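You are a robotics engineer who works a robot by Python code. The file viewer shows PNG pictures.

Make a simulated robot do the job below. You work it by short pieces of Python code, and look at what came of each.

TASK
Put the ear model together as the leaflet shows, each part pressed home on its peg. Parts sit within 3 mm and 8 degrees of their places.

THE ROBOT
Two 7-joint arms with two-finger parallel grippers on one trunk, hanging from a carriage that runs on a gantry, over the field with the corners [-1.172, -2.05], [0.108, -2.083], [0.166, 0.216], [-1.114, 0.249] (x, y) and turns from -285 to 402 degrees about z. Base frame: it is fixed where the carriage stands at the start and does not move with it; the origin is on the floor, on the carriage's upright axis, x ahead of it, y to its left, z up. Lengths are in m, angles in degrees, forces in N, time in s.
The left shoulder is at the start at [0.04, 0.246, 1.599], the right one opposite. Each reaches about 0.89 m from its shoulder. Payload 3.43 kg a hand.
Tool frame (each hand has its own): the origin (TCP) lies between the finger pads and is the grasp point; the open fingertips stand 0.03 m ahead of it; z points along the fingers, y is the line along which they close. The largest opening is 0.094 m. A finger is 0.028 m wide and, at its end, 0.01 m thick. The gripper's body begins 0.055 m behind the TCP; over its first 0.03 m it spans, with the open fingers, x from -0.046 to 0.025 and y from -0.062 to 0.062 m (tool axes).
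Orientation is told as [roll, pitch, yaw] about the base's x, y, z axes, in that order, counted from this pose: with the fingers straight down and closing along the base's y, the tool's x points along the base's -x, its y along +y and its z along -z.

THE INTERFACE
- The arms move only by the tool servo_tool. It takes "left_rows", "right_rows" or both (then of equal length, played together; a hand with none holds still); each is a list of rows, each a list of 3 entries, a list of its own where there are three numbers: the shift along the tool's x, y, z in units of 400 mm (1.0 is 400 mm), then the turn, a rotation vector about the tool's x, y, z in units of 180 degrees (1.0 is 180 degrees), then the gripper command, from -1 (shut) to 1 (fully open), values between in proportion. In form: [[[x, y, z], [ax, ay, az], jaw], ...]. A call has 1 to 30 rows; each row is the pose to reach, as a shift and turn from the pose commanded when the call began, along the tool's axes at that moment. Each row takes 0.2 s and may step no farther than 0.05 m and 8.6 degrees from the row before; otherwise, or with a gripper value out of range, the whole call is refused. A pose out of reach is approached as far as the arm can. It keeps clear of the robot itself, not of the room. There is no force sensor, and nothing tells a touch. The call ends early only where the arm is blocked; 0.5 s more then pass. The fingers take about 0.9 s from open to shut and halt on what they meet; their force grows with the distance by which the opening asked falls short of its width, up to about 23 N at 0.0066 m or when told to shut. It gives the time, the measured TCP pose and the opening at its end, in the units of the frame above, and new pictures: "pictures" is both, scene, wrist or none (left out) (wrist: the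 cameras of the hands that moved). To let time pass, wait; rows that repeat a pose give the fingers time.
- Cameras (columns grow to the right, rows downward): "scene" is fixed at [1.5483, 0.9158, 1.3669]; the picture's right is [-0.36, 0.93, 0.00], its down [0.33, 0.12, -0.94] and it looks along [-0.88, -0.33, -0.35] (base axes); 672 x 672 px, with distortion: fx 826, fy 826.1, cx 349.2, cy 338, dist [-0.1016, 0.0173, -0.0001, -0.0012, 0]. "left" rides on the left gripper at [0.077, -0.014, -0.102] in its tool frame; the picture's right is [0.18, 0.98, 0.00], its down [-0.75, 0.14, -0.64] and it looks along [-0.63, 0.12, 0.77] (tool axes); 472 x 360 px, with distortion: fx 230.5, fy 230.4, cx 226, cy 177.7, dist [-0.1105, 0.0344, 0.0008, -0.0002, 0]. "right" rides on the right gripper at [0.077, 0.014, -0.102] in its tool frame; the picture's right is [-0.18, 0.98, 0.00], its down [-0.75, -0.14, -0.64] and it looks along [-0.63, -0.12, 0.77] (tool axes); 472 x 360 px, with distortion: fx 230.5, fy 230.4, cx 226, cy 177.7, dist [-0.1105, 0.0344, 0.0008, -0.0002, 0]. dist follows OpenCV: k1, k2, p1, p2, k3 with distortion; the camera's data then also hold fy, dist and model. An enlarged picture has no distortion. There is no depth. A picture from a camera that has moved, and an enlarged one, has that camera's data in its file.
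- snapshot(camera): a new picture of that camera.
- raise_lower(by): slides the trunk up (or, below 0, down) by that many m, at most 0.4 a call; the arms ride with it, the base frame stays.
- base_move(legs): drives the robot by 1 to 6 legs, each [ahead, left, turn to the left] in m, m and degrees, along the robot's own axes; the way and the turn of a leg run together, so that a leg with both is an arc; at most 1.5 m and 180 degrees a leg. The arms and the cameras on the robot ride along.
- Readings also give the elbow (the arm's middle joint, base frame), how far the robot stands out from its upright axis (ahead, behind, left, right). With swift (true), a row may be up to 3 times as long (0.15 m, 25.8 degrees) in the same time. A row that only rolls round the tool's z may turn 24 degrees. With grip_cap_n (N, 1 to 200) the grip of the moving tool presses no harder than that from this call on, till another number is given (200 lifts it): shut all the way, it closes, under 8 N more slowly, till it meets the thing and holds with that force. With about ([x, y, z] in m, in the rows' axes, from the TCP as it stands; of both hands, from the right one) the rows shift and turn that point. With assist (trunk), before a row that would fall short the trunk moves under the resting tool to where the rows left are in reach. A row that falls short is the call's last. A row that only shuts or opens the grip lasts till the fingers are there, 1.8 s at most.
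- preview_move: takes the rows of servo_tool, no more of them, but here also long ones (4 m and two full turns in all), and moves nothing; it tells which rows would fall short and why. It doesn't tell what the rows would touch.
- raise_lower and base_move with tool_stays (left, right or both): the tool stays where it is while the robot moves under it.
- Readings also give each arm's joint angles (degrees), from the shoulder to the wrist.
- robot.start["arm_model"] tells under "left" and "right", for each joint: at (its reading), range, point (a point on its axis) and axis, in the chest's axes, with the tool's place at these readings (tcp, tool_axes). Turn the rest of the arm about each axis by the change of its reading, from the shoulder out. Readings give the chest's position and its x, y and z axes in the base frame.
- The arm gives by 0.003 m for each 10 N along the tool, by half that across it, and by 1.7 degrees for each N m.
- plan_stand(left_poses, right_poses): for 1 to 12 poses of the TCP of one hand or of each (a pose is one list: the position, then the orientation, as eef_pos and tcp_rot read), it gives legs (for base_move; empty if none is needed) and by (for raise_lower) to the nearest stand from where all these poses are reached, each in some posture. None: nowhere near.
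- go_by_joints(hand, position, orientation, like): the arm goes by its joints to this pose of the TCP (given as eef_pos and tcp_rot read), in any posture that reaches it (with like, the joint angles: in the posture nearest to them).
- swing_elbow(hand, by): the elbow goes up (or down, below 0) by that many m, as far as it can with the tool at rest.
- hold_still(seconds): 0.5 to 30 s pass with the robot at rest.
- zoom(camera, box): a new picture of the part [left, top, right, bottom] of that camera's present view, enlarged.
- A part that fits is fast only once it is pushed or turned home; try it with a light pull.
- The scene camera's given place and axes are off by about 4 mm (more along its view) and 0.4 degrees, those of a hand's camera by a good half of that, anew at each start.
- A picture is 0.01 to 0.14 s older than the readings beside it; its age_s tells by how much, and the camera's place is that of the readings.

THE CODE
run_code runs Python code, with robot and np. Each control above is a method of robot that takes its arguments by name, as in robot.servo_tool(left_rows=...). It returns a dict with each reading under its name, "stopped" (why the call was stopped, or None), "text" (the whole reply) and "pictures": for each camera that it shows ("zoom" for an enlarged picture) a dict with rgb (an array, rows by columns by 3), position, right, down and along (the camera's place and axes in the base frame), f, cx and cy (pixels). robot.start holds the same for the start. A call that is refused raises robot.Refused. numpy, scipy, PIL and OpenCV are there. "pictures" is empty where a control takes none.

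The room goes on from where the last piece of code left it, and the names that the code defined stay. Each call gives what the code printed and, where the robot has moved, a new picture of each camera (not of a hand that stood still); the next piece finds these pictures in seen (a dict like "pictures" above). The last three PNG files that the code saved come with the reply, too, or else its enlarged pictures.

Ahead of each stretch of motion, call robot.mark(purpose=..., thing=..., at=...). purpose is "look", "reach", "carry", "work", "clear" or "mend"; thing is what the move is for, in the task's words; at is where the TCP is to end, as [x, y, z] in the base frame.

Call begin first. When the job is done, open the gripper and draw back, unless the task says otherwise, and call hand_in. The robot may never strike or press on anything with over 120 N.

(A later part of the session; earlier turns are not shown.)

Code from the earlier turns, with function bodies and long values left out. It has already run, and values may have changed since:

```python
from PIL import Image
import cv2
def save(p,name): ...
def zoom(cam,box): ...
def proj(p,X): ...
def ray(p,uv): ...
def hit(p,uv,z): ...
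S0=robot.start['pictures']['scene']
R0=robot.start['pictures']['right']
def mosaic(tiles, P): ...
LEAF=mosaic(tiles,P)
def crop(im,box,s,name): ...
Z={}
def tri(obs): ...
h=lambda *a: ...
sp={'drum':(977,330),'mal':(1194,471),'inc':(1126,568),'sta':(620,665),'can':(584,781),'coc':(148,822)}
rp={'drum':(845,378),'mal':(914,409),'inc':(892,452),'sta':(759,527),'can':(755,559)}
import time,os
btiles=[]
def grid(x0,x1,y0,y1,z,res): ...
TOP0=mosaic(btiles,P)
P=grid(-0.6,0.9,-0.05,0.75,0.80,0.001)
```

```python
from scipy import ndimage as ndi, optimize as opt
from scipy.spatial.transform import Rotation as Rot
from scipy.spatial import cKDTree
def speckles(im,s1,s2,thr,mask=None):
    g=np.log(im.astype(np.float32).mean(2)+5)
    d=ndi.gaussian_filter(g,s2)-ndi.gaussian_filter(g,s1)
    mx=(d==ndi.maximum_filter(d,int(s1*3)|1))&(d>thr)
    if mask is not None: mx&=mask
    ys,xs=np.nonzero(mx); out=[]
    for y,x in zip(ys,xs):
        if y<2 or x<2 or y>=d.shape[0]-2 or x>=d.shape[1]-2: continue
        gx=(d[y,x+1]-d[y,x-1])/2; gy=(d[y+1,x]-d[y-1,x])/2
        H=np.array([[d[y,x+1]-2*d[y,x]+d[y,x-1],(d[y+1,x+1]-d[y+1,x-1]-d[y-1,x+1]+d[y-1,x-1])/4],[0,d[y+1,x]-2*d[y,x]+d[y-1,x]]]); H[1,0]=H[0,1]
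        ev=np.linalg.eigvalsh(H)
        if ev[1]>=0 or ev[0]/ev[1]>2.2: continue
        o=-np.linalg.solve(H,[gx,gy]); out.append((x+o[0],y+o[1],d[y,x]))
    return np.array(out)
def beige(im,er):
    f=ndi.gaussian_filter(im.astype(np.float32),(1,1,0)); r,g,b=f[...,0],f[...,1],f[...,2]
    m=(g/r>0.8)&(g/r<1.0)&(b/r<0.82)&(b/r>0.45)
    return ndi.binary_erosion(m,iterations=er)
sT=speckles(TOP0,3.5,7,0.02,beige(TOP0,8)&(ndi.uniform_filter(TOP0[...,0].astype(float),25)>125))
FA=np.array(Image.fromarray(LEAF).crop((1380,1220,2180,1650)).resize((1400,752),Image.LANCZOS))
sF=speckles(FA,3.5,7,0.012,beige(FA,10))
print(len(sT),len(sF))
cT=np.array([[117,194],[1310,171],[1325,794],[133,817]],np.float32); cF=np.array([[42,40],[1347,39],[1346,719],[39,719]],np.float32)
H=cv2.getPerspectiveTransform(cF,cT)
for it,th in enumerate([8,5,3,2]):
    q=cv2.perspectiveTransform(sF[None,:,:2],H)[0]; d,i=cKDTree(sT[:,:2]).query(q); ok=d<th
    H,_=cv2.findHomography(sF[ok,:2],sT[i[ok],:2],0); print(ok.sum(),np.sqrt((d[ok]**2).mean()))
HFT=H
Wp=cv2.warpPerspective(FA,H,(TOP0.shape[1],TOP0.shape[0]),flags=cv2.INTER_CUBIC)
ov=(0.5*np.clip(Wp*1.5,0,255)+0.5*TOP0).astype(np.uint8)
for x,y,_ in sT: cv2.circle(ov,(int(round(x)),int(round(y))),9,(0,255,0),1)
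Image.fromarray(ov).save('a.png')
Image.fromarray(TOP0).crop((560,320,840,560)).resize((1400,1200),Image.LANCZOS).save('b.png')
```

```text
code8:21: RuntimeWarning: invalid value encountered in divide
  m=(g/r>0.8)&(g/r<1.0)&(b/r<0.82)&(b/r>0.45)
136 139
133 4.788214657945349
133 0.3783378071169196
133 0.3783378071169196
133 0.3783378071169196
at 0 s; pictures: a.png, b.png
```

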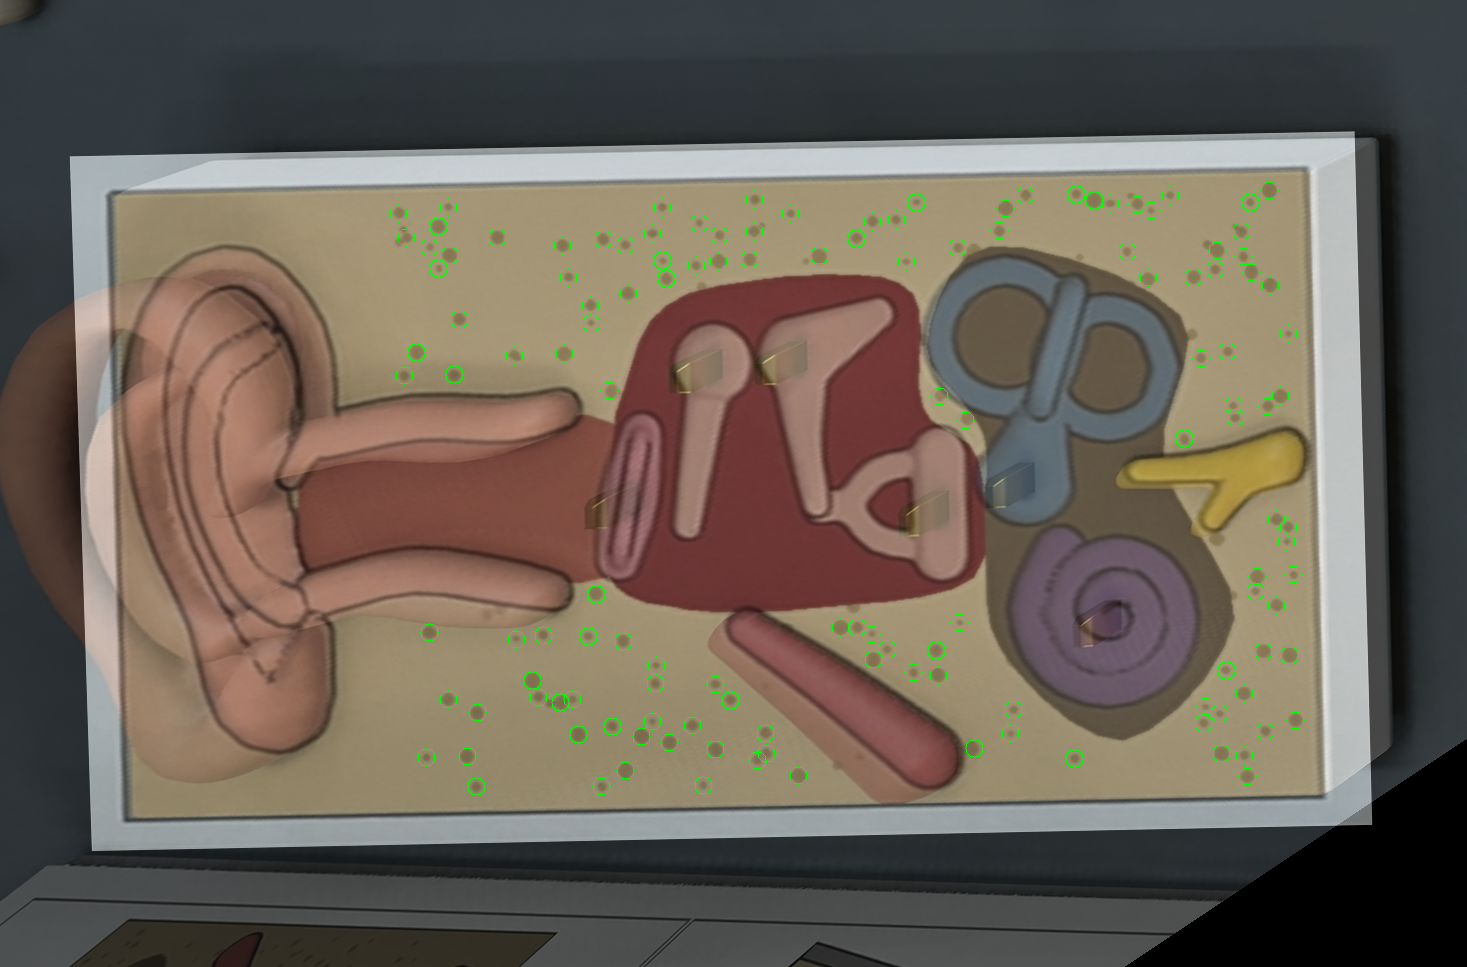

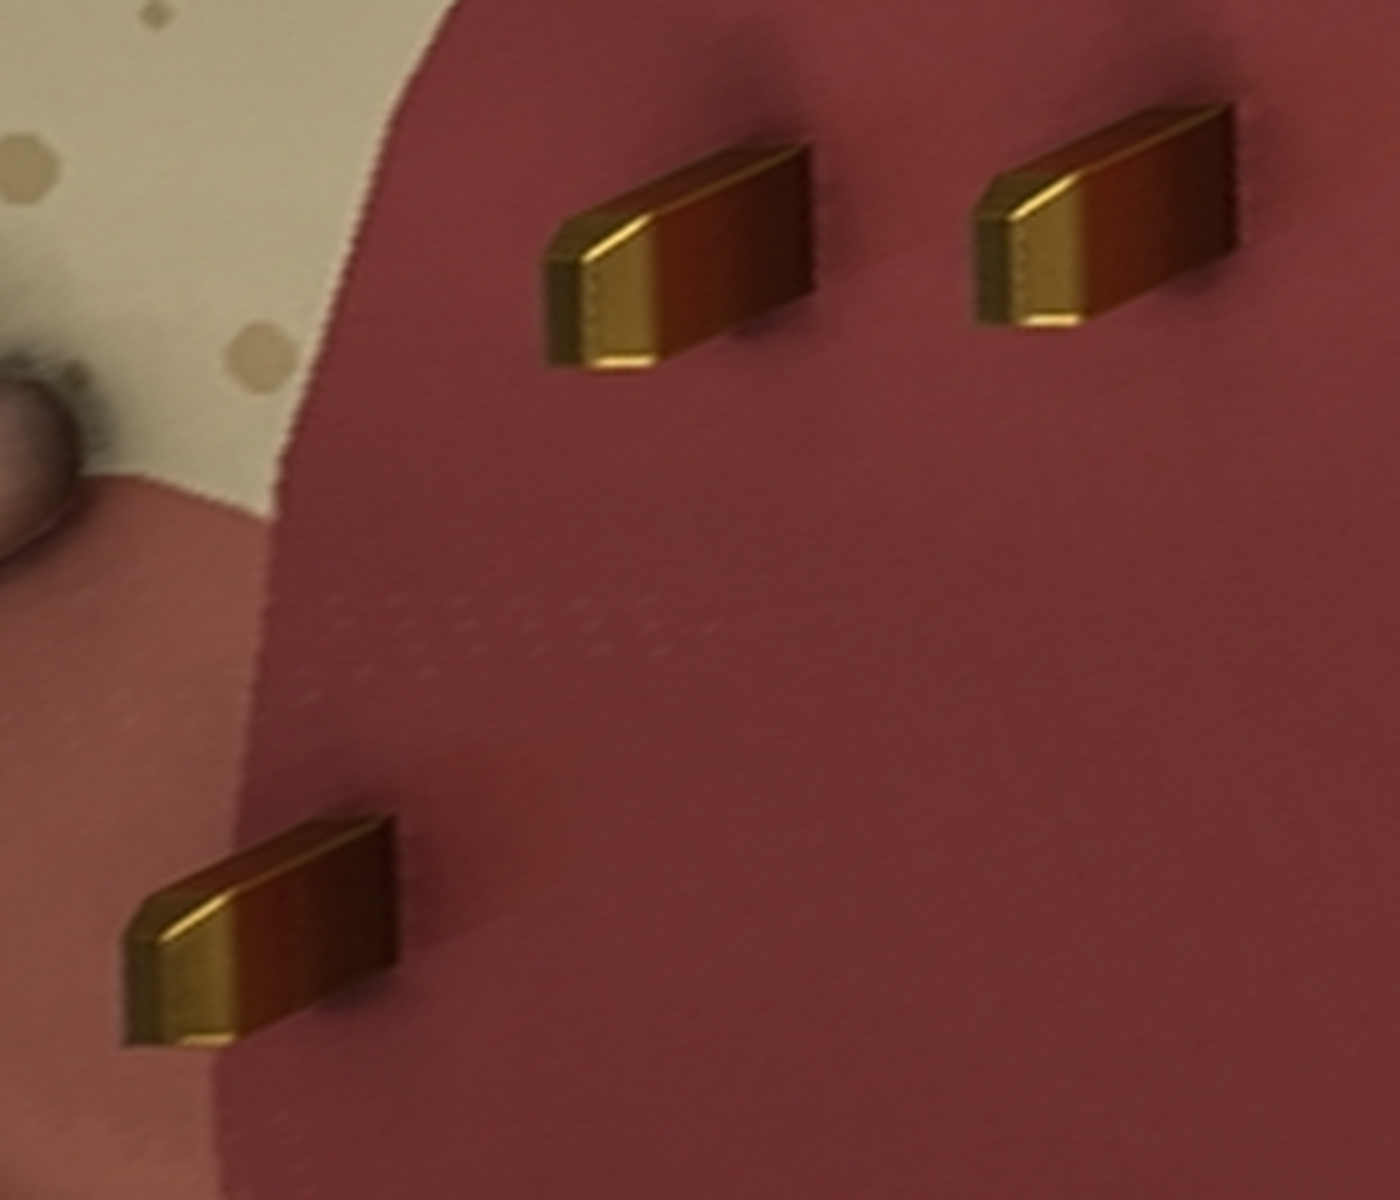

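```python
# provisional board frame (scene-nominal world, z=0.82)
def t2w(px): px=np.asarray(px,float); return np.stack([0.37+px[...,0]*0.0003,0.59-px[...,1]*0.0003],-1)
cw=t2w(cT); Bc=cw.mean(0); e=(cw[1]-cw[0])+(cw[2]-cw[3]); Byaw=np.arctan2(e[1],e[0]); print(Bc,np.degrees(Byaw),np.linalg.norm(e)/2,np.linalg.norm(cw[0]-cw[3]))
def Rz(a): c,s=np.cos(a),np.sin(a); return np.array([[c,-s,0],[s,c,0],[0,0,1.]])
def T(R,p): M=np.eye(4); M[:3,:3]=R; M[:3,3]=p; return M
def ap(M,X): return np.asarray(X,float)@M[:3,:3].T+M[:3,3]
inv=np.linalg.inv
# leaflet px -> metric by a similarity (leaflet keeps the true shape)
q=cv2.perspectiveTransform(sF[None,:,:2],HFT)[0]; d,i=cKDTree(sT[:,:2]).query(q); ok=d<1.5
fF=sF[ok,:2]; wT=t2w(sT[i[ok],:2])
bT=(wT-Bc)@Rz(Byaw)[:2,:2]
A=np.c_[fF,np.ones(len(fF))]; M,res,_,_=np.linalg.lstsq(A,bT,rcond=None); print(M*1000, (A@M-bT).std(0)*1000)
pz=Z['pegs']
big=np.array(Image.fromarray(pz['rgb']).resize((672*6,672*6),Image.BICUBIC))
ims=[]
for k,(x,y) in sp.items():
    ims.append(big[y*3-160:y*3+160,x*3-200:x*3+200])
Image.fromarray(np.vstack([np.hstack(ims[:3]),np.hstack(ims[3:])])).save('a.png')
```

```text
[0.5864 0.4418] 1.104938833728503 0.3578165346934095 0.18696162707892758
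[[   0.2748    0.0002]
 [   0.0024   -0.277 ]
 [-192.8487  104.8671]] [0.1279 0.0918]
at 0 s; pictures: a.png
```

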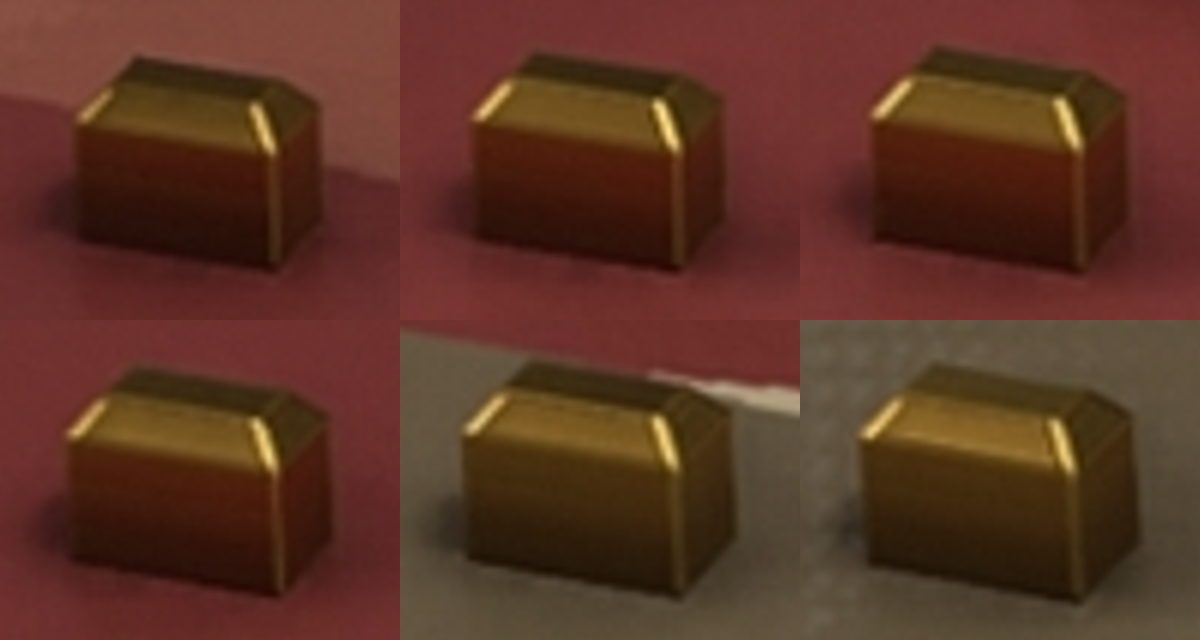

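```python
pc={'drum':[(77,238),(277,270),(322,225),(76,121),(276,154),(321,106),(134,57),(282,80)],
'mal':[(475,241),(679,271),(724,226),(472,121),(679,153),(724,102),(530,53),(684,75)],
'inc':[(874,240),(1084,273),(1129,226),(870,118),(1082,151),(1127,99),(932,46),(1086,70)],
'sta':[(69,560),(283,595),(331,544),(66,436),(279,472),(329,416),(132,365),(286,390)],
'can':[(467,560),(683,597),(738,540),(463,434),(679,472),(733,412),(528,360),(686,386)],
'coc':[(867,563),(1080,603),(1141,545),(860,436),(1075,477),(1135,416),(934,362),(1091,390)]}
names=list(pc); PEGOBS={}
for j,k in enumerate(names):
    x,y=sp[k]; a=np.array(pc[k],float)-[400*(j%3),320*(j//3)]+[x*3-200,y*3-160]
    PEGOBS[k]=(a+0.5)/6-0.5
def pegpts(c,a,b,h1,h2,ch):
    return np.array([[a,-b,0],[a,b,0],[-a,b,0],[a,-b,h1],[a,b,h1],[-a,b,h1],[-a+ch,-b+ch,h2],[-a+ch,b-ch,h2]])+[c[0],c[1],0]
TB0=T(Rz(Byaw),[Bc[0],Bc[1],0.82])
def f(x): return np.concatenate([(proj(pz,ap(TB0,pegpts(x[5+2*j:7+2*j],*x[:5])))-PEGOBS[k]).ravel() for j,k in enumerate(names)])
r=opt.least_squares(f,[.0025,.0045,.005,.007,.0015]+[0,0]*6,x_scale=1e-3); print(r.x[:5]*1000,r.fun.std()); PEG0={k:r.x[5+2*j:7+2*j] for j,k in enumerate(names)}
print({k:v*1000 for k,v in PEG0.items()})
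ov=FA.copy()
for k,c in PEG0.items():
    w=ap(TB0,pegpts(c,*r.x[:5])[[0,1,2]]); w=np.vstack([w,w[0]+w[2]-w[1]])
    px=np.c_[(w[:,0]-0.37)/0.0003,(0.59-w[:,1])/0.0003]; q=cv2.perspectiveTransform(px[None],inv(HFT))[0]
    cv2.polylines(ov,[np.round(q*8).astype(np.int32)],True,(255,255,0),1,cv2.LINE_AA,3); print(k,q.mean(0))
Image.fromarray(ov).crop((520,100,1300,680)).resize((1560,1160),Image.LANCZOS).save('a.png')
# tall things
b0=hit(S0,[349,313],0.80); b1=hit(S0,[411,262],0.80); print('vowel leaflet foot',b0,b1)
for uv,x in (([282,184],b0[0]),([357,157],b1[0])):
    d=ray(S0,uv); print('top',S0['position']+d*(x-S0['position'][0])/d[0])
c=hit(S0,[488,283],0.86); print('stand',c); d=ray(S0,[491,195]); print('rod top',S0['position']+d*(c[0]-S0['position'][0])/d[0])
for n,uv,z in (('coch',[406,459],.81),('stapes',[440,390],.81),('drum',[375,373],.81),('canal',[395,358],.81),('incus',[364,339],.81),('mall',[425,337],.81)): print(n,hit(S0,uv,z))
```

```text
[2.3312 4.4762 5.3972 6.9497 1.183 ] 0.24075738417619644
{'drum': array([-27.2178,  -0.4672]), 'mal': array([-1.368 , 39.3169]), 'inc': array([24.0306, 41.3006]), 'sta': array([65.6713, -4.4788]), 'can': array([91.6462,  3.5364]), 'coc': array([116.8284, -38.1631])}
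drum [599.2946 380.3429]
mal [694.6659 236.8815]
inc [787.0718 229.7724]
sta [937.1384 395.0574]
can [1031.9362  366.1747]
coc [1122.5063  516.9417]
vowel leaflet foot [-0.0043  0.3257  0.8   ] [-0.4439  0.3305  0.8   ]
top [-0.0043  0.1768  1.0654]
top [-0.4439  0.1806  1.0623]
stand [-0.1307  0.5947  0.86  ]
rod top [-0.1307  0.5905  1.0486]
coch [0.5787 0.6316 0.81  ]
stapes [0.3362 0.6153 0.81  ]
drum [0.3064 0.4917 0.81  ]
canal [0.2282 0.5028 0.81  ]
incus [0.1567 0.4175 0.81  ]
mall [0.1047 0.5237 0.81  ]
at 0 s; pictures: a.png
```

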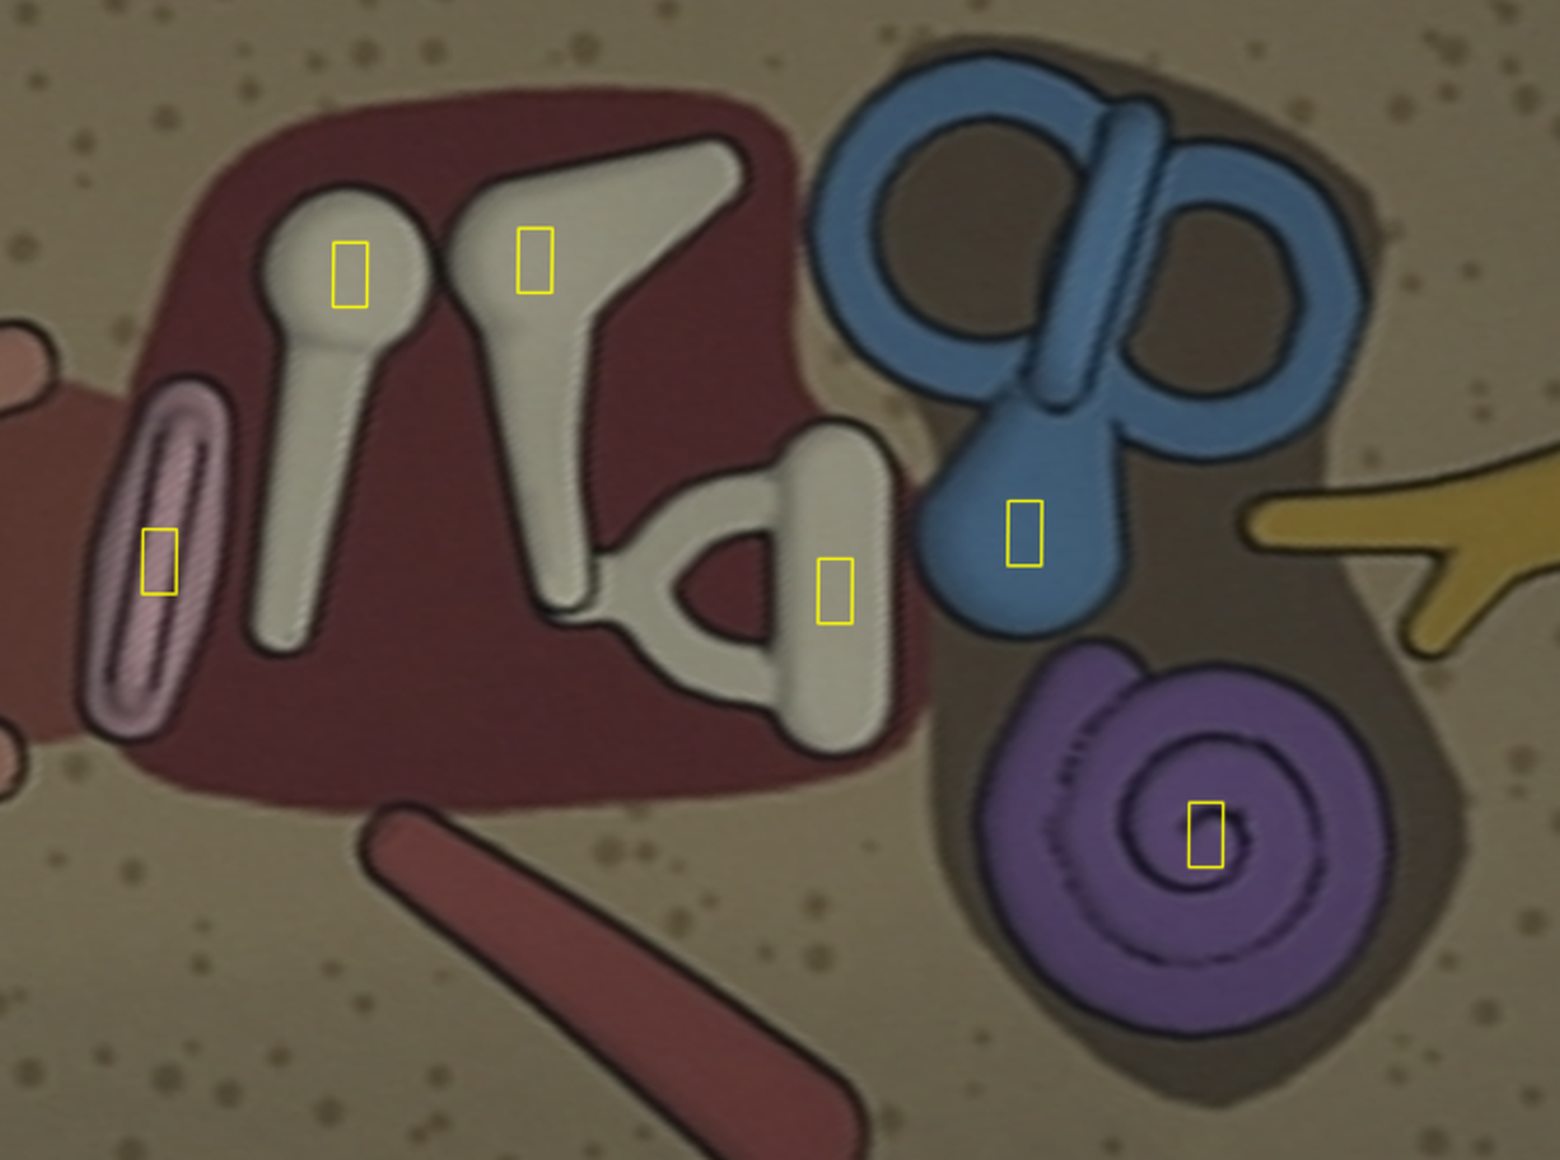

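```python
AM=robot.start['arm_model']
def fk(hand,q,full=False):
    m=AM[hand]; M=np.eye(4); pts=[]
    for i in range(7):
        a=np.array(m['axis'][i]); a=a/np.linalg.norm(a); p=np.array(m['point'][i])
        pts.append(ap(M,p))
        R=Rot.from_rotvec(a*np.radians(q[i]-m['at'][i])).as_matrix(); M=M@T(R,p-R@p)
    E=M@T(np.array(m['tool_axes']).T,m['tcp'])
    return (E,np.array(pts)) if full else E
R0T=np.diag([-1.,1,-1])
def toolT(pos,yaw,roll=0,pitch=0): return T(Rot.from_euler('xyz',[roll,pitch,yaw],degrees=True).as_matrix()@R0T,pos)
def ik(hand,E,q0,w=0.002):
    rg=np.array(AM[hand]['range']); mid=rg.mean(1); hw=(rg[:,1]-rg[:,0])/2
    def f(q):
        F=fk(hand,q); return np.r_[(F[:3,3]-E[:3,3])*10,Rot.from_matrix(F[:3,:3]@E[:3,:3].T).as_rotvec()*3,w*((q-mid)/hw)**3*10, w*(q-q0)/90]
    r=opt.least_squares(f,np.clip(q0,rg[:,0]+1,rg[:,1]-1),bounds=(rg[:,0],rg[:,1]))
    return r.x,np.abs(r.fun[:6]).max()
tasks=[('coch',(0.579,0.632,0.835),55),('cochP',(0.704,0.406,0.85),-90),('can',(0.228,0.503,0.835),10),('canP',(0.678,0.447,0.85),-105),('sta',(0.336,0.615,0.835),98),('staP',(0.652,0.439,0.85),0),('drum',(0.306,0.492,0.835),25),('drumP',(0.559,0.441,0.85),77),('inc',(0.157,0.4175,0.835),-75),('incP',(0.61,0.483,0.85),-80),('mal',(0.105,0.524,0.835),165),('malP',(0.584,0.481,0.85),-10)]
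for hand,(bx,by,hd,cz) in (('left',(0.15,0.0,0,1.38)),('left',(0.15,0.15,0,1.42)),('right',(0.15,0.19,90,1.50)),('right',(0.15,0.19,70,1.46))):
    C=T(Rz(np.radians(hd)),[bx,by,cz]); print(hand,bx,by,hd,cz); q=np.array(AM[hand]['at'])
    for n,p,y in tasks:
        q0=np.array(AM[hand]['at']); q0[6]=0
        best=min((ik(hand,inv(C)@toolT(p,y),np.r_[q0[:6],j7]) for j7 in (-120,0,120)),key=lambda a:a[1])
        print('  ',n,np.round(best[0]),round(best[1],3),ap(C,fk(hand,best[0],True)[1][3]).round(2))
```

```text
left 0.15 0.0 0 1.38
   coch [ 32.  18.  43.  45.  44. -76. -33.] 0.0 [0.38 0.37 1.12]
   cochP [ 73.  -3. 119.  47.  57.   6. 129.] 0.0 [0.51 0.26 1.27]
   can [ 66.  22. 140. 109.  58. -34. 149.] 0.0 [0.46 0.39 1.23]
   canP [ 72.  -1. 114.  51.  60.   0. 111.] 0.0 [0.51 0.27 1.26]
   sta [ -0.   3.  60.  89.  37. -92.   1.] 0.0 [0.21 0.29 1.04]
   staP [ 20.   6.  17.  68.  33. -89. -51.] 0.0 [0.33 0.29 1.08]
   drum [-12. -12.  49. 108.  51. -92. -76.] 0.0 [0.14 0.2  1.05]
   drumP [  4.   4.  21.  89.  29. -94.  27.] 0.0 [0.24 0.28 1.05]
   inc [-59.  -0.  43. 119. -63. -49. -45.] 0.0 [-0.09  0.27  1.18]
   incP [ 75.  -1. 120.  68.  57.  -4. 120.] 0.0 [0.51 0.27 1.28]
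   mal [ -1. -14.  93. 106.  50. -93.  23.] 0.0 [0.18 0.19 1.04]
   malP [ 11.   6.  24.  80.  29. -93. -64.] 0.0 [0.28 0.3  1.06]
left 0.15 0.15 0 1.42
   coch [ 14.   3.  30.  70.  32. -82.  -6.] 0.0 [0.3  0.43 1.1 ]
   cochP [ 29.  10.  -7.  50. -48. -74. -42.] 0.0 [0.38 0.45 1.14]
   can [-54.   8.  22. 117. -45. -57.  43.] 0.0 [-0.06  0.46  1.2 ]
   canP [ 23.  10.   2.  59. -48. -78. -63.] 0.0 [0.35 0.46 1.13]
   sta [-13. -11.  61. 102. -54. -83.  90.] 0.0 [0.13 0.36 1.09]
   staP [ 16.   7.   6.  68. -45. -83.  37.] 0.0 [0.31 0.44 1.11]
   drum [-14.  68. -47. 115. -36. -43. 125.] 0.0 [0.17 0.7  1.27]
   drumP [ -2.  -1.   2.  91.  28. -88.  47.] 0.0 [0.21 0.39 1.08]
   inc [-66. -16.  14. 121. -12. -54. -85.] 0.001 [-0.1   0.31  1.26]
   incP [  9.   6.  16.  77. -44. -86. -53.] 0.0 [0.27 0.44 1.09]
   mal [ 38.  -9. 141. 113.  56. -69. -33.] 0.0 [0.38 0.36 1.14]
   malP [  4.   3.  17.  83. -40. -87.  13.] 0.0 [0.24 0.42 1.09]
right 0.15 0.19 90 1.5
   coch [ 15.  22.   2.  48. -42. -58.  64.] 0.0 [0.52 0.34 1.21]
   cochP [  8.  71. -66.  77. -30.  -8. -94.] 0.0 [0.71 0.26 1.36]
   can [ -8.   2. -30.  81.   7. -73. 104.] 0.0 [0.39 0.21 1.16]
   canP [ 12.  67. -64.  76. -36. -11. -79.] 0.0 [0.7  0.28 1.35]
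   sta [ 14.  14. -28.  63. -44. -62.  57.] 0.0 [0.47 0.34 1.19]
   staP [-13.   9.  41.  79. -44. -69.  93.] 0.0 [0.47 0.18 1.17]
   drum [-12.  10. -21.  87. -14. -72. 101.] 0.0 [0.44 0.19 1.17]
   drumP [ -2.  58. -45.  89. -42. -31. 101.] 0.0 [0.67 0.25 1.3 ]
   inc [ 13.  14. -70.  80. -44. -64. -85.] 0.0 [0.45 0.32 1.18]
   incP [ 21.  62. -71.  79. -40. -18. -97.] 0.0 [0.68 0.31 1.33]
   mal [ 20.  -0. -59.  58. -40. -63.  19.] 0.0 [0.37 0.36 1.19]
   malP [-12.   6.  30.  83. -37. -71. 107.] 0.0 [0.45 0.19 1.17]
right 0.15 0.19 70 1.46
   coch [ 35.   8. -13.  33. -31. -63.  49.] 0.0 [0.51 0.33 1.2 ]
   cochP [  42.   56.  -83.   72.  -49.  -13. -101.] 0.0 [0.69 0.19 1.3 ]
   can [  2.  -2. -45.  76.   3. -79. 102.] 0.0 [0.37 0.19 1.12]
   canP [ 12.  -4.  25.  72.  42. -77. 109.] 0.0 [0.42 0.24 1.13]
   sta [ 29.   0. -42.  49. -46. -64.  53.] 0.0 [0.44 0.32 1.17]
   staP [  2.   9.  20.  77. -41. -79.  90.] 0.0 [0.47 0.16 1.13]
   drum [ -1.   4. -34.  83. -17. -79.  96.] 0.0 [0.41 0.16 1.12]
   drumP [ -5.   8.   9.  86. -47. -79.  31.] 0.0 [0.44 0.13 1.12]
   inc [  12.    4.  -67.   78.  -49.  -73. -101.] 0.0 [0.42 0.22 1.13]
   incP [ 48.  44. -88.  72. -53. -18. -99.] 0.0 [0.66 0.26 1.28]
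   mal [ 18. -14. -61.  53. -31. -71.  -5.] 0.0 [0.33 0.29 1.16]
   malP [  1.   5.  10.  80. -30. -81. 100.] 0.0 [0.44 0.17 1.12]
at 0 s; pictures: none, as the robot has not moved
```

```python
LOG=[]
def rd(r,hand='right'): 
    a=r[hand+'_tcp_rot']; return toolT(r[hand+'_eef_pos'],a[2],a[0],a[1])
def camT(p):
    U,_,Vt=np.linalg.svd(np.stack([p['right'],p['down'],p['along']],1)); return T(U@Vt,p['position'])
def rows_from(E0,Es,jaws):
    rows=[]
    for E,j in zip(Es,jaws):
        D=inv(E0)@E
        rows.append([(D[:3,3]/0.4).tolist(),(Rot.from_matrix(D[:3,:3]).as_rotvec()/np.pi).tolist(),float(np.clip(j,-1,1))])
    return rows
def jaw(w): return w/0.094*2-1
def show(r):
    print({k:r[k] for k in ('stopped','time','right_eef_pos','right_tcp_rot','right_gripper_width','right_joint angles','right_elbow','chest position') if k in r})
robot.mark(purpose='reach',thing='cochlea',at=[0.385,0.071,1.14])
r=robot.servo_tool(right_rows=[[[0,0,-d/0.4],[0,0,0],1] for d in (0.02,0.055,0.085,0.095)],pictures='wrist'); show(r); LOG.append(r)
print(inv(rd(r))@camT(r['pictures']['right'])); print(inv(rd(robot.start))@camT(R0))
robot.mark(purpose='reach',thing='cochlea',at=[0.079,0.575,1.14])
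r=robot.base_move(legs=[[0.267,0.031,90]]); print(r['text']); LOG.append(r)
```

```text
{'stopped': None, 'time': 3.6, 'right_eef_pos': [0.3862, 0.0715, 1.1444], 'right_tcp_rot': [0.1, -0.1, -0.1], 'right_gripper_width': 0.094, 'right_joint angles': [64.5, -1.3, -92.5, 77.4, -82.3, -24.5, 167.7], 'right_elbow': [0.3443, -0.2088, 1.4504], 'chest position': [-0.0003, 0.0004, 1.5998]}
[[-0.1819 -0.755  -0.63    0.0765]
 [ 0.9833 -0.1389 -0.1175  0.0138]
 [ 0.0012 -0.6408  0.7677 -0.102 ]
 [ 0.      0.      0.      1.    ]]
[[-0.1845 -0.7532 -0.6314  0.0762]
 [ 0.9828 -0.141  -0.1191  0.0148]
 [ 0.0007 -0.6425  0.7663 -0.1028]
 [ 0.      0.      0.      1.    ]]
time: 7.9
left_eef_pos: [-0.4752, 0.3539, 1.1296]
left_tcp_rot: [0.0, 0.0, 90.5]
left_gripper_width: 0.0943
left_joint angles: [-1.4, 2.7, 68.2, 101.9, 9.5, -104.1, -77.4]
left_elbow: [-0.1392, 0.2342, 1.2638]
right_eef_pos: [0.0799, 0.5787, 1.1454]
right_tcp_rot: [-0.1, 0.1, 90.5]
right_gripper_width: 0.094
right_joint angles: [64.5, -1.4, -92.5, 77.3, -82.3, -24.5, 167.6]
right_elbow: [0.3555, 0.54, 1.4562]
trunk travel left (down, up): [-0.753, 0.028]
robot x, y, heading: [0.1546, 0.195, 90.5]
stands out: [0.477, 0.094, 0.688, 0.305]
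chest position: [0.1536, 0.1943, 1.6001]
chest axes: [[-0.0093, 1.0, -0.0001], [-1.0, -0.0093, -0.0002], [-0.0002, 0.0001, 1.0]]
cut short: leg 1
at 8 s; pictures: scene, right, left
```

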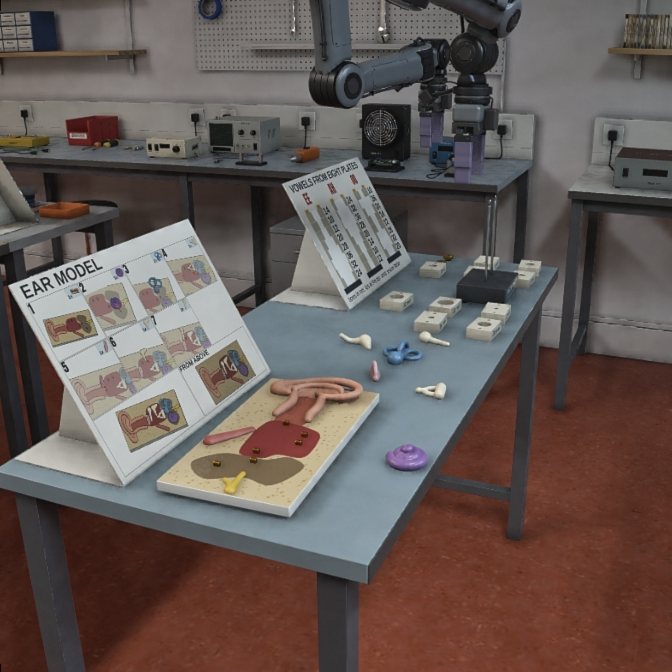

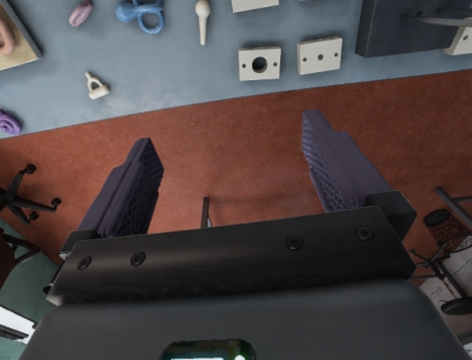

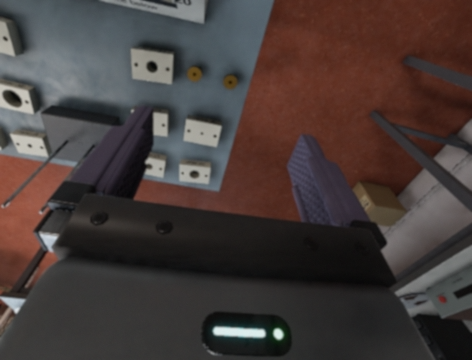

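```python
V={}  # stored views
V['r0']=dict(E=rd(LOG[-1]),pics=[seen['right']],cam=camT(seen['right']))
Xn=inv(rd(LOG[0]))@camT(LOG[0]['pictures']['right'])
print(inv(rd(LOG[-1]))@camT(seen['right']))
def chestT(r): return T(np.array(r['chest axes']).T,r['chest position'])
CH=chestT(LOG[-1])
def fakecam(E):
    C=E@Xn; p=dict(R0); p.update(position=C[:3,3],right=C[:3,0],down=C[:3,1],along=C[:3,2]); return p
SPW=np.c_[t2w(sT[:,:2]),np.full(len(sT),0.82)]
ims=[]
for pos,y in (((0.44,0.53,1.01),55),((0.44,0.53,0.93),55),((0.47,0.54,1.01),45),((0.47,0.54,0.93),45)):
    im=seen['right']['rgb'].copy(); p=fakecam(toolT(pos,y))
    for u in proj(p,SPW): cv2.circle(im,tuple(np.round(u).astype(int).tolist()),1,(255,255,0),-1)
    cv2.circle(im,tuple(np.round(proj(p,[0.579,0.632,0.81])).astype(int).tolist()),12,(255,0,255),2); ims.append(im)
Image.fromarray(np.vstack([np.hstack(ims[:2]),np.hstack(ims[2:])])).save('a.png')
qn=np.array(LOG[-1]['right_joint angles'])
def ik2(E,q0,j5=0):
    def f(q):
        F=fk('right',q); return np.r_[(F[:3,3]-E[:3,3])*10,Rot.from_matrix(F[:3,:3]@E[:3,:3].T).as_rotvec()*3,0.001*(q[4]-j5)]
    return opt.least_squares(f,q0).x
qg=ik2(inv(CH)@toolT((0.47,0.54,1.01),50),np.array([0,0,0,80,0,-80,20.])); print(qg)
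for t in np.linspace(0,1,9):
    E,pts=fk('right',qn+(qg-qn)*t,True); E=CH@E; print(E[:3,3],E[:3,2],ap(CH,pts[3]))
```

```text
[[-0.1844 -0.7523 -0.6325  0.0777]
 [ 0.9829 -0.142  -0.1176  0.016 ]
 [-0.0014 -0.6434  0.7656 -0.1001]
 [ 0.      0.      0.      1.    ]]
[-12.6108  -3.0424  13.2779  97.9001   0.     -84.9406  26.9132]
[0.079  0.5792 1.1444] [ 0.0013  0.0009 -1.    ] [0.3571 0.5406 1.4534]
[-0.0137  0.568   1.1724] [-0.3273  0.016  -0.9448] [0.3567 0.5158 1.4104]
[-0.064   0.5924  1.2151] [-0.5516  0.108  -0.8271] [0.3579 0.4849 1.3712]
[-0.0616  0.6448  1.245 ] [-0.636   0.2594 -0.7268] [0.3607 0.4481 1.3365]
[-0.0063  0.7028  1.242 ] [-0.5837  0.4092 -0.7013] [0.3649 0.4057 1.3069]
[0.0923 0.7383 1.2011] [-0.434   0.4832 -0.7604] [0.3702 0.358  1.2837]
[0.2173 0.7272 1.1336] [-0.2477  0.4316 -0.8674] [0.3762 0.3058 1.2679]
[0.3492 0.6592 1.0618] [-0.0879  0.2542 -0.9631] [0.3827 0.25   1.2606]
[0.47 0.54 1.01] [-0. -0. -1.] [0.3891 0.1922 1.263 ]
at 8 s; pictures: a.png
```

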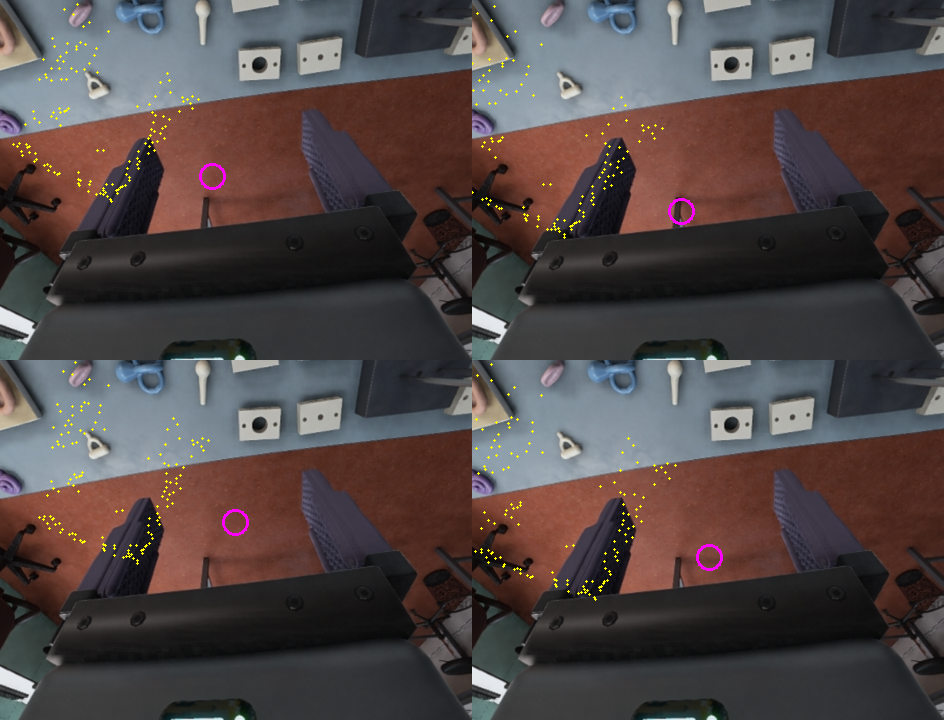

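```python
def composite(tiles,f,u0,u1,v0,v1):
    t0=tiles[0]; W=int((u1-u0)*f); H=int((v1-v0)*f); cx=-u0*f; cy=-v0*f
    out=np.zeros((H,W,3),np.float32); Wt=np.zeros((H,W),np.float32)
    for t in tiles:
        s=f/t['f']; A=np.array([[s,0,cx-s*t['cx']],[0,s*t['f']/t.get('fy',t['f']),cy-s*t['cy']]])
        h_,w_=t['rgb'].shape[:2]; yy,xx=np.mgrid[:h_,:w_]; wt=np.clip(np.minimum(np.minimum(xx,w_-1-xx),np.minimum(yy,h_-1-yy))-2,0,25).astype(np.float32)
        w2=cv2.warpAffine(wt,A,(W,H)); out+=cv2.warpAffine(t['rgb'],A,(W,H),flags=cv2.INTER_CUBIC).astype(np.float32)*w2[...,None]; Wt+=w2
    return dict(rgb=(out/np.maximum(Wt,1e-6)[...,None]).clip(0,255).astype(np.uint8),f=f,cx=cx,cy=cy,position=t0['position'],right=t0['right'],down=t0['down'],along=t0['along'])
def handcap(x0=0,x1=472,y0=0,y1=240,zm=4.0,cam='right'):
    w=472/zm; hh=360/zm
    xs=np.linspace(x0,x1-w,max(1,int(np.ceil((x1-x0-w)/(w*0.8)))+1)); ys=np.linspace(y0,y1-hh,max(1,int(np.ceil((y1-y0-hh)/(hh*0.8)))+1))
    tl=[zoom(cam,[x,y,x+w,y+hh]) for y in ys for x in xs]
    us=[(-t['cx']/t['f'],(t['rgb'].shape[1]-t['cx'])/t['f'],-t['cy']/t['f'],(t['rgb'].shape[0]-t['cy'])/t['f']) for t in tl]; us=np.array(us)
    return composite(tl,230.5*zm,us[:,0].min(),us[:,1].max(),us[:,2].min(),us[:,3].max())
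def scenecap(X,half=56):
    u=proj(S0,X); u=np.clip(u,half,672-half); return zoom('scene',[u[0]-half,u[1]-half,u[0]+half,u[1]+half])
t=time.time(); V['r0']['big']=handcap(); print(time.time()-t,V['r0']['big']['rgb'].shape)
V['r0']['sc']=scenecap(V['r0']['E'][:3,3])
Image.fromarray(V['r0']['big']['rgb']).save('a.png'); Image.fromarray(V['r0']['sc']['rgb']).resize((1344,1344),Image.LANCZOS).save('b.png')
from scipy.interpolate import PchipInterpolator
def yawof(E): R=E[:3,:3]@R0T; return np.degrees(np.arctan2(R[1,0],R[0,0]))
def path(wps,vp=0.04,vr=8.0,ramp=2.5,smooth=0.0):
    """wps: list of (x,y,z,yaw[,width]); returns samples"""
    W=np.array(wps,float); d=np.maximum(np.linalg.norm(np.diff(W[:,:3],axis=0),axis=1)/vp,np.abs(np.diff(W[:,3]))/vr); s=np.r_[0,np.cumsum(np.maximum(d,1e-3))]
    F=PchipInterpolator(s,W) if len(W)>2 else (lambda t:W[0]+np.outer(t/s[-1],W[1]-W[0]))
    D=F(np.linspace(0,s[-1],600)); c=np.r_[0,np.cumsum(np.maximum(np.linalg.norm(np.diff(D[:,:3],axis=0),axis=1)/vp,np.abs(np.diff(D[:,3]))/vr)+1e-9)]
    n=int(np.ceil(c[-1]+ramp)); tt=np.linspace(0,n,n*50+1); rp=min(ramp,n/2)
    v=np.clip(np.minimum(tt,n-tt)/rp,0,1); cs=np.r_[0,np.cumsum((v[1:]+v[:-1])/2)]; cs=cs/cs[-1]*c[-1]
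    return np.stack([np.interp(cs[50::50],c,D[:,j]) for j in range(W.shape[1])],1)
CUR=np.array([0.0795,0.579,1.1448,90.5,0.094])
Pth=path([CUR,(0.47,0.54,1.01,50,0.094)]); print(len(Pth))
rows=rows_from(toolT(CUR[:3],CUR[3]),[toolT(p[:3],p[3]) for p in Pth],[jaw(p[4]) for p in Pth])
print(robot.preview_move(right_rows=rows)['text'])
```

```text
19.50403666496277 (1065, 2078, 3)
13
every row is in reach
at 8 s; pictures: scene, b.png
```

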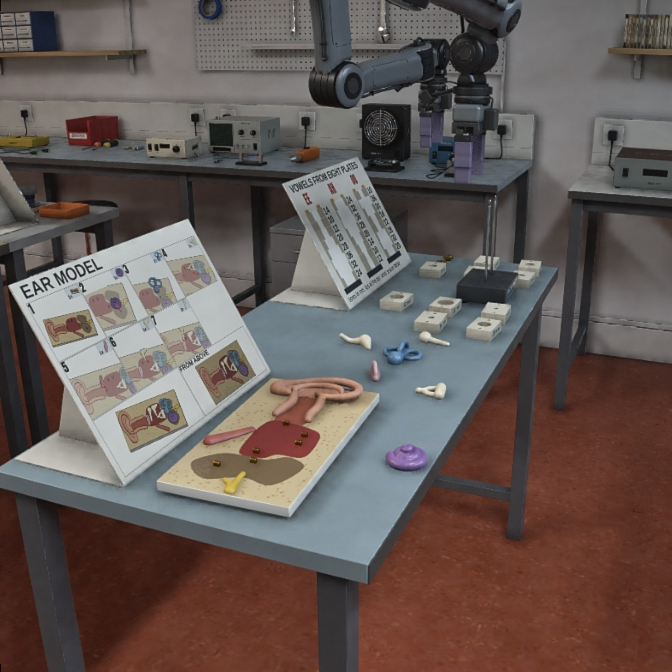

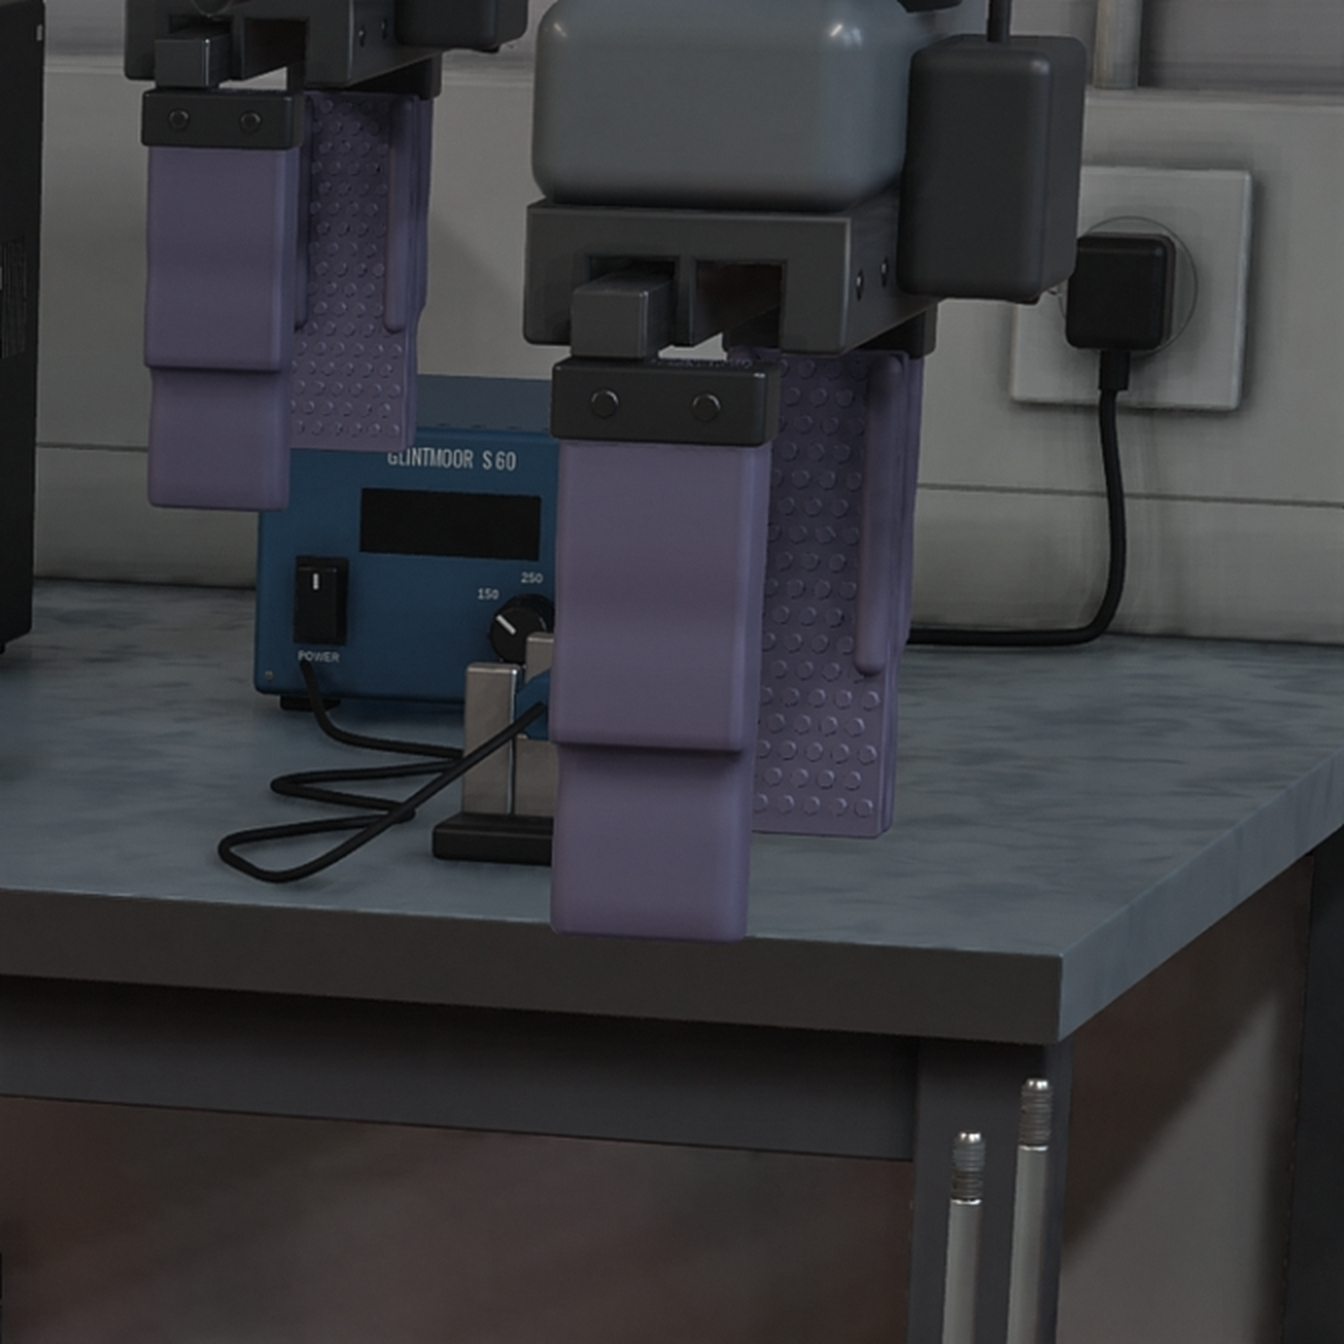

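```python
def go(wps,cap=None,**kw):
    global CUR
    Pth=path([CUR]+[np.array(w,float) for w in wps],**kw); return play(Pth,cap)
def play(Pth,cap=None):
    global CUR
    assert len(Pth)<=30,len(Pth)
    rows=rows_from(toolT(CUR[:3],CUR[3]),[toolT(p[:3],p[3]) for p in Pth],[jaw(p[4]) for p in Pth])
    a=dict(right_rows=rows,pictures='wrist')
    if cap: a['grip_cap_n']=cap
    r=robot.servo_tool(**a); LOG.append(r); CUR=np.array(Pth[-1],float); show(r)
    ex=[l for l in r['text'].split('\n') if not l.startswith(('time','left_','right_','trunk travel','robot x','stands out','chest '))]
    if ex: print(ex)
    return r
def view(name,r,big=True,sc=True,**kw):
    v=dict(E=rd(r),cmd=CUR.copy(),r=r,w=r['right_gripper_width'])
    if big: v['big']=handcap(**kw); v['cam']=camT(v['big'])
    if sc: v['sc']=scenecap(v['E'][:3,3]-[0,0,0.02])
    V[name]=v; return v
V['r0']['cmd']=CUR.copy(); V['r0']['r']=LOG[-1]; V['r0']['w']=0.094
robot.mark(purpose='reach',thing='cochlea',at=[0.47,0.54,0.93])
r=go([(0.47,0.54,1.01,50,0.094)])
v=view('r1',r); Image.fromarray(v['big']['rgb']).save('a.png')
```

```text
{'stopped': None, 'time': 10.8, 'right_eef_pos': [0.4677, 0.5381, 1.0091], 'right_tcp_rot': [0.3, -0.1, 50.2], 'right_gripper_width': 0.094, 'right_joint angles': [42.2, 54.9, -87.3, 94.1, -51.9, -27.9, 159.0], 'right_elbow': [0.6574, 0.3852, 1.4369], 'chest position': [0.1535, 0.1943, 1.5996]}
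["right joints allow a turn about the tool's z of: [20.0, -350.0]"]
at 11 s; pictures: scene, right
```

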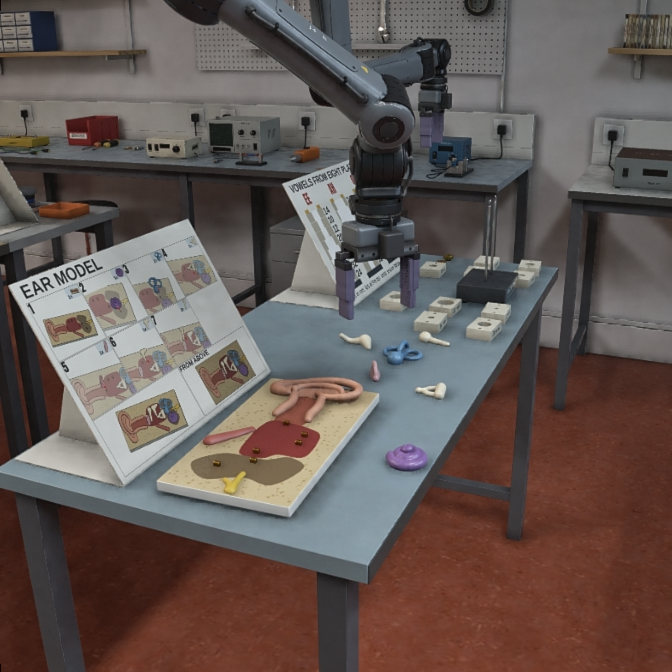

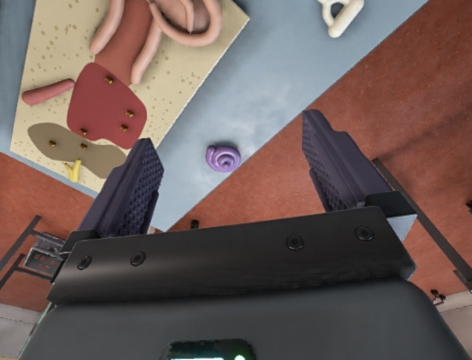

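```python
robot.mark(purpose='reach',thing='cochlea',at=[0.47,0.54,0.93])
r=robot.raise_lower(by=-0.08); LOG.append(r); show(r); CUR[2]-=0.08
v=view('r2',r); Image.fromarray(V['r1']['big']['rgb']).save('a.png'); Image.fromarray(v['big']['rgb']).save('b.png')
for k in ('r1','r2'): print(ap(V[k]['cam']@inv(Xn),[0,0,0]),yawof(V[k]['cam']@inv(Xn)))
```

```text
{'stopped': None, 'time': 12.3, 'right_eef_pos': [0.4683, 0.5397, 0.9292], 'right_tcp_rot': [0.3, -0.2, 50.2], 'right_gripper_width': 0.094, 'right_joint angles': [43.1, 54.9, -88.7, 94.2, -51.5, -27.6, 159.4], 'right_elbow': [0.6554, 0.3889, 1.3603], 'chest position': [0.1523, 0.1944, 1.5193]}
[0.4686 0.5394 1.0103] 50.15675112382298
[0.4685 0.5399 0.9293] 50.112752488655914
at 12 s; pictures: scene, right, left
```

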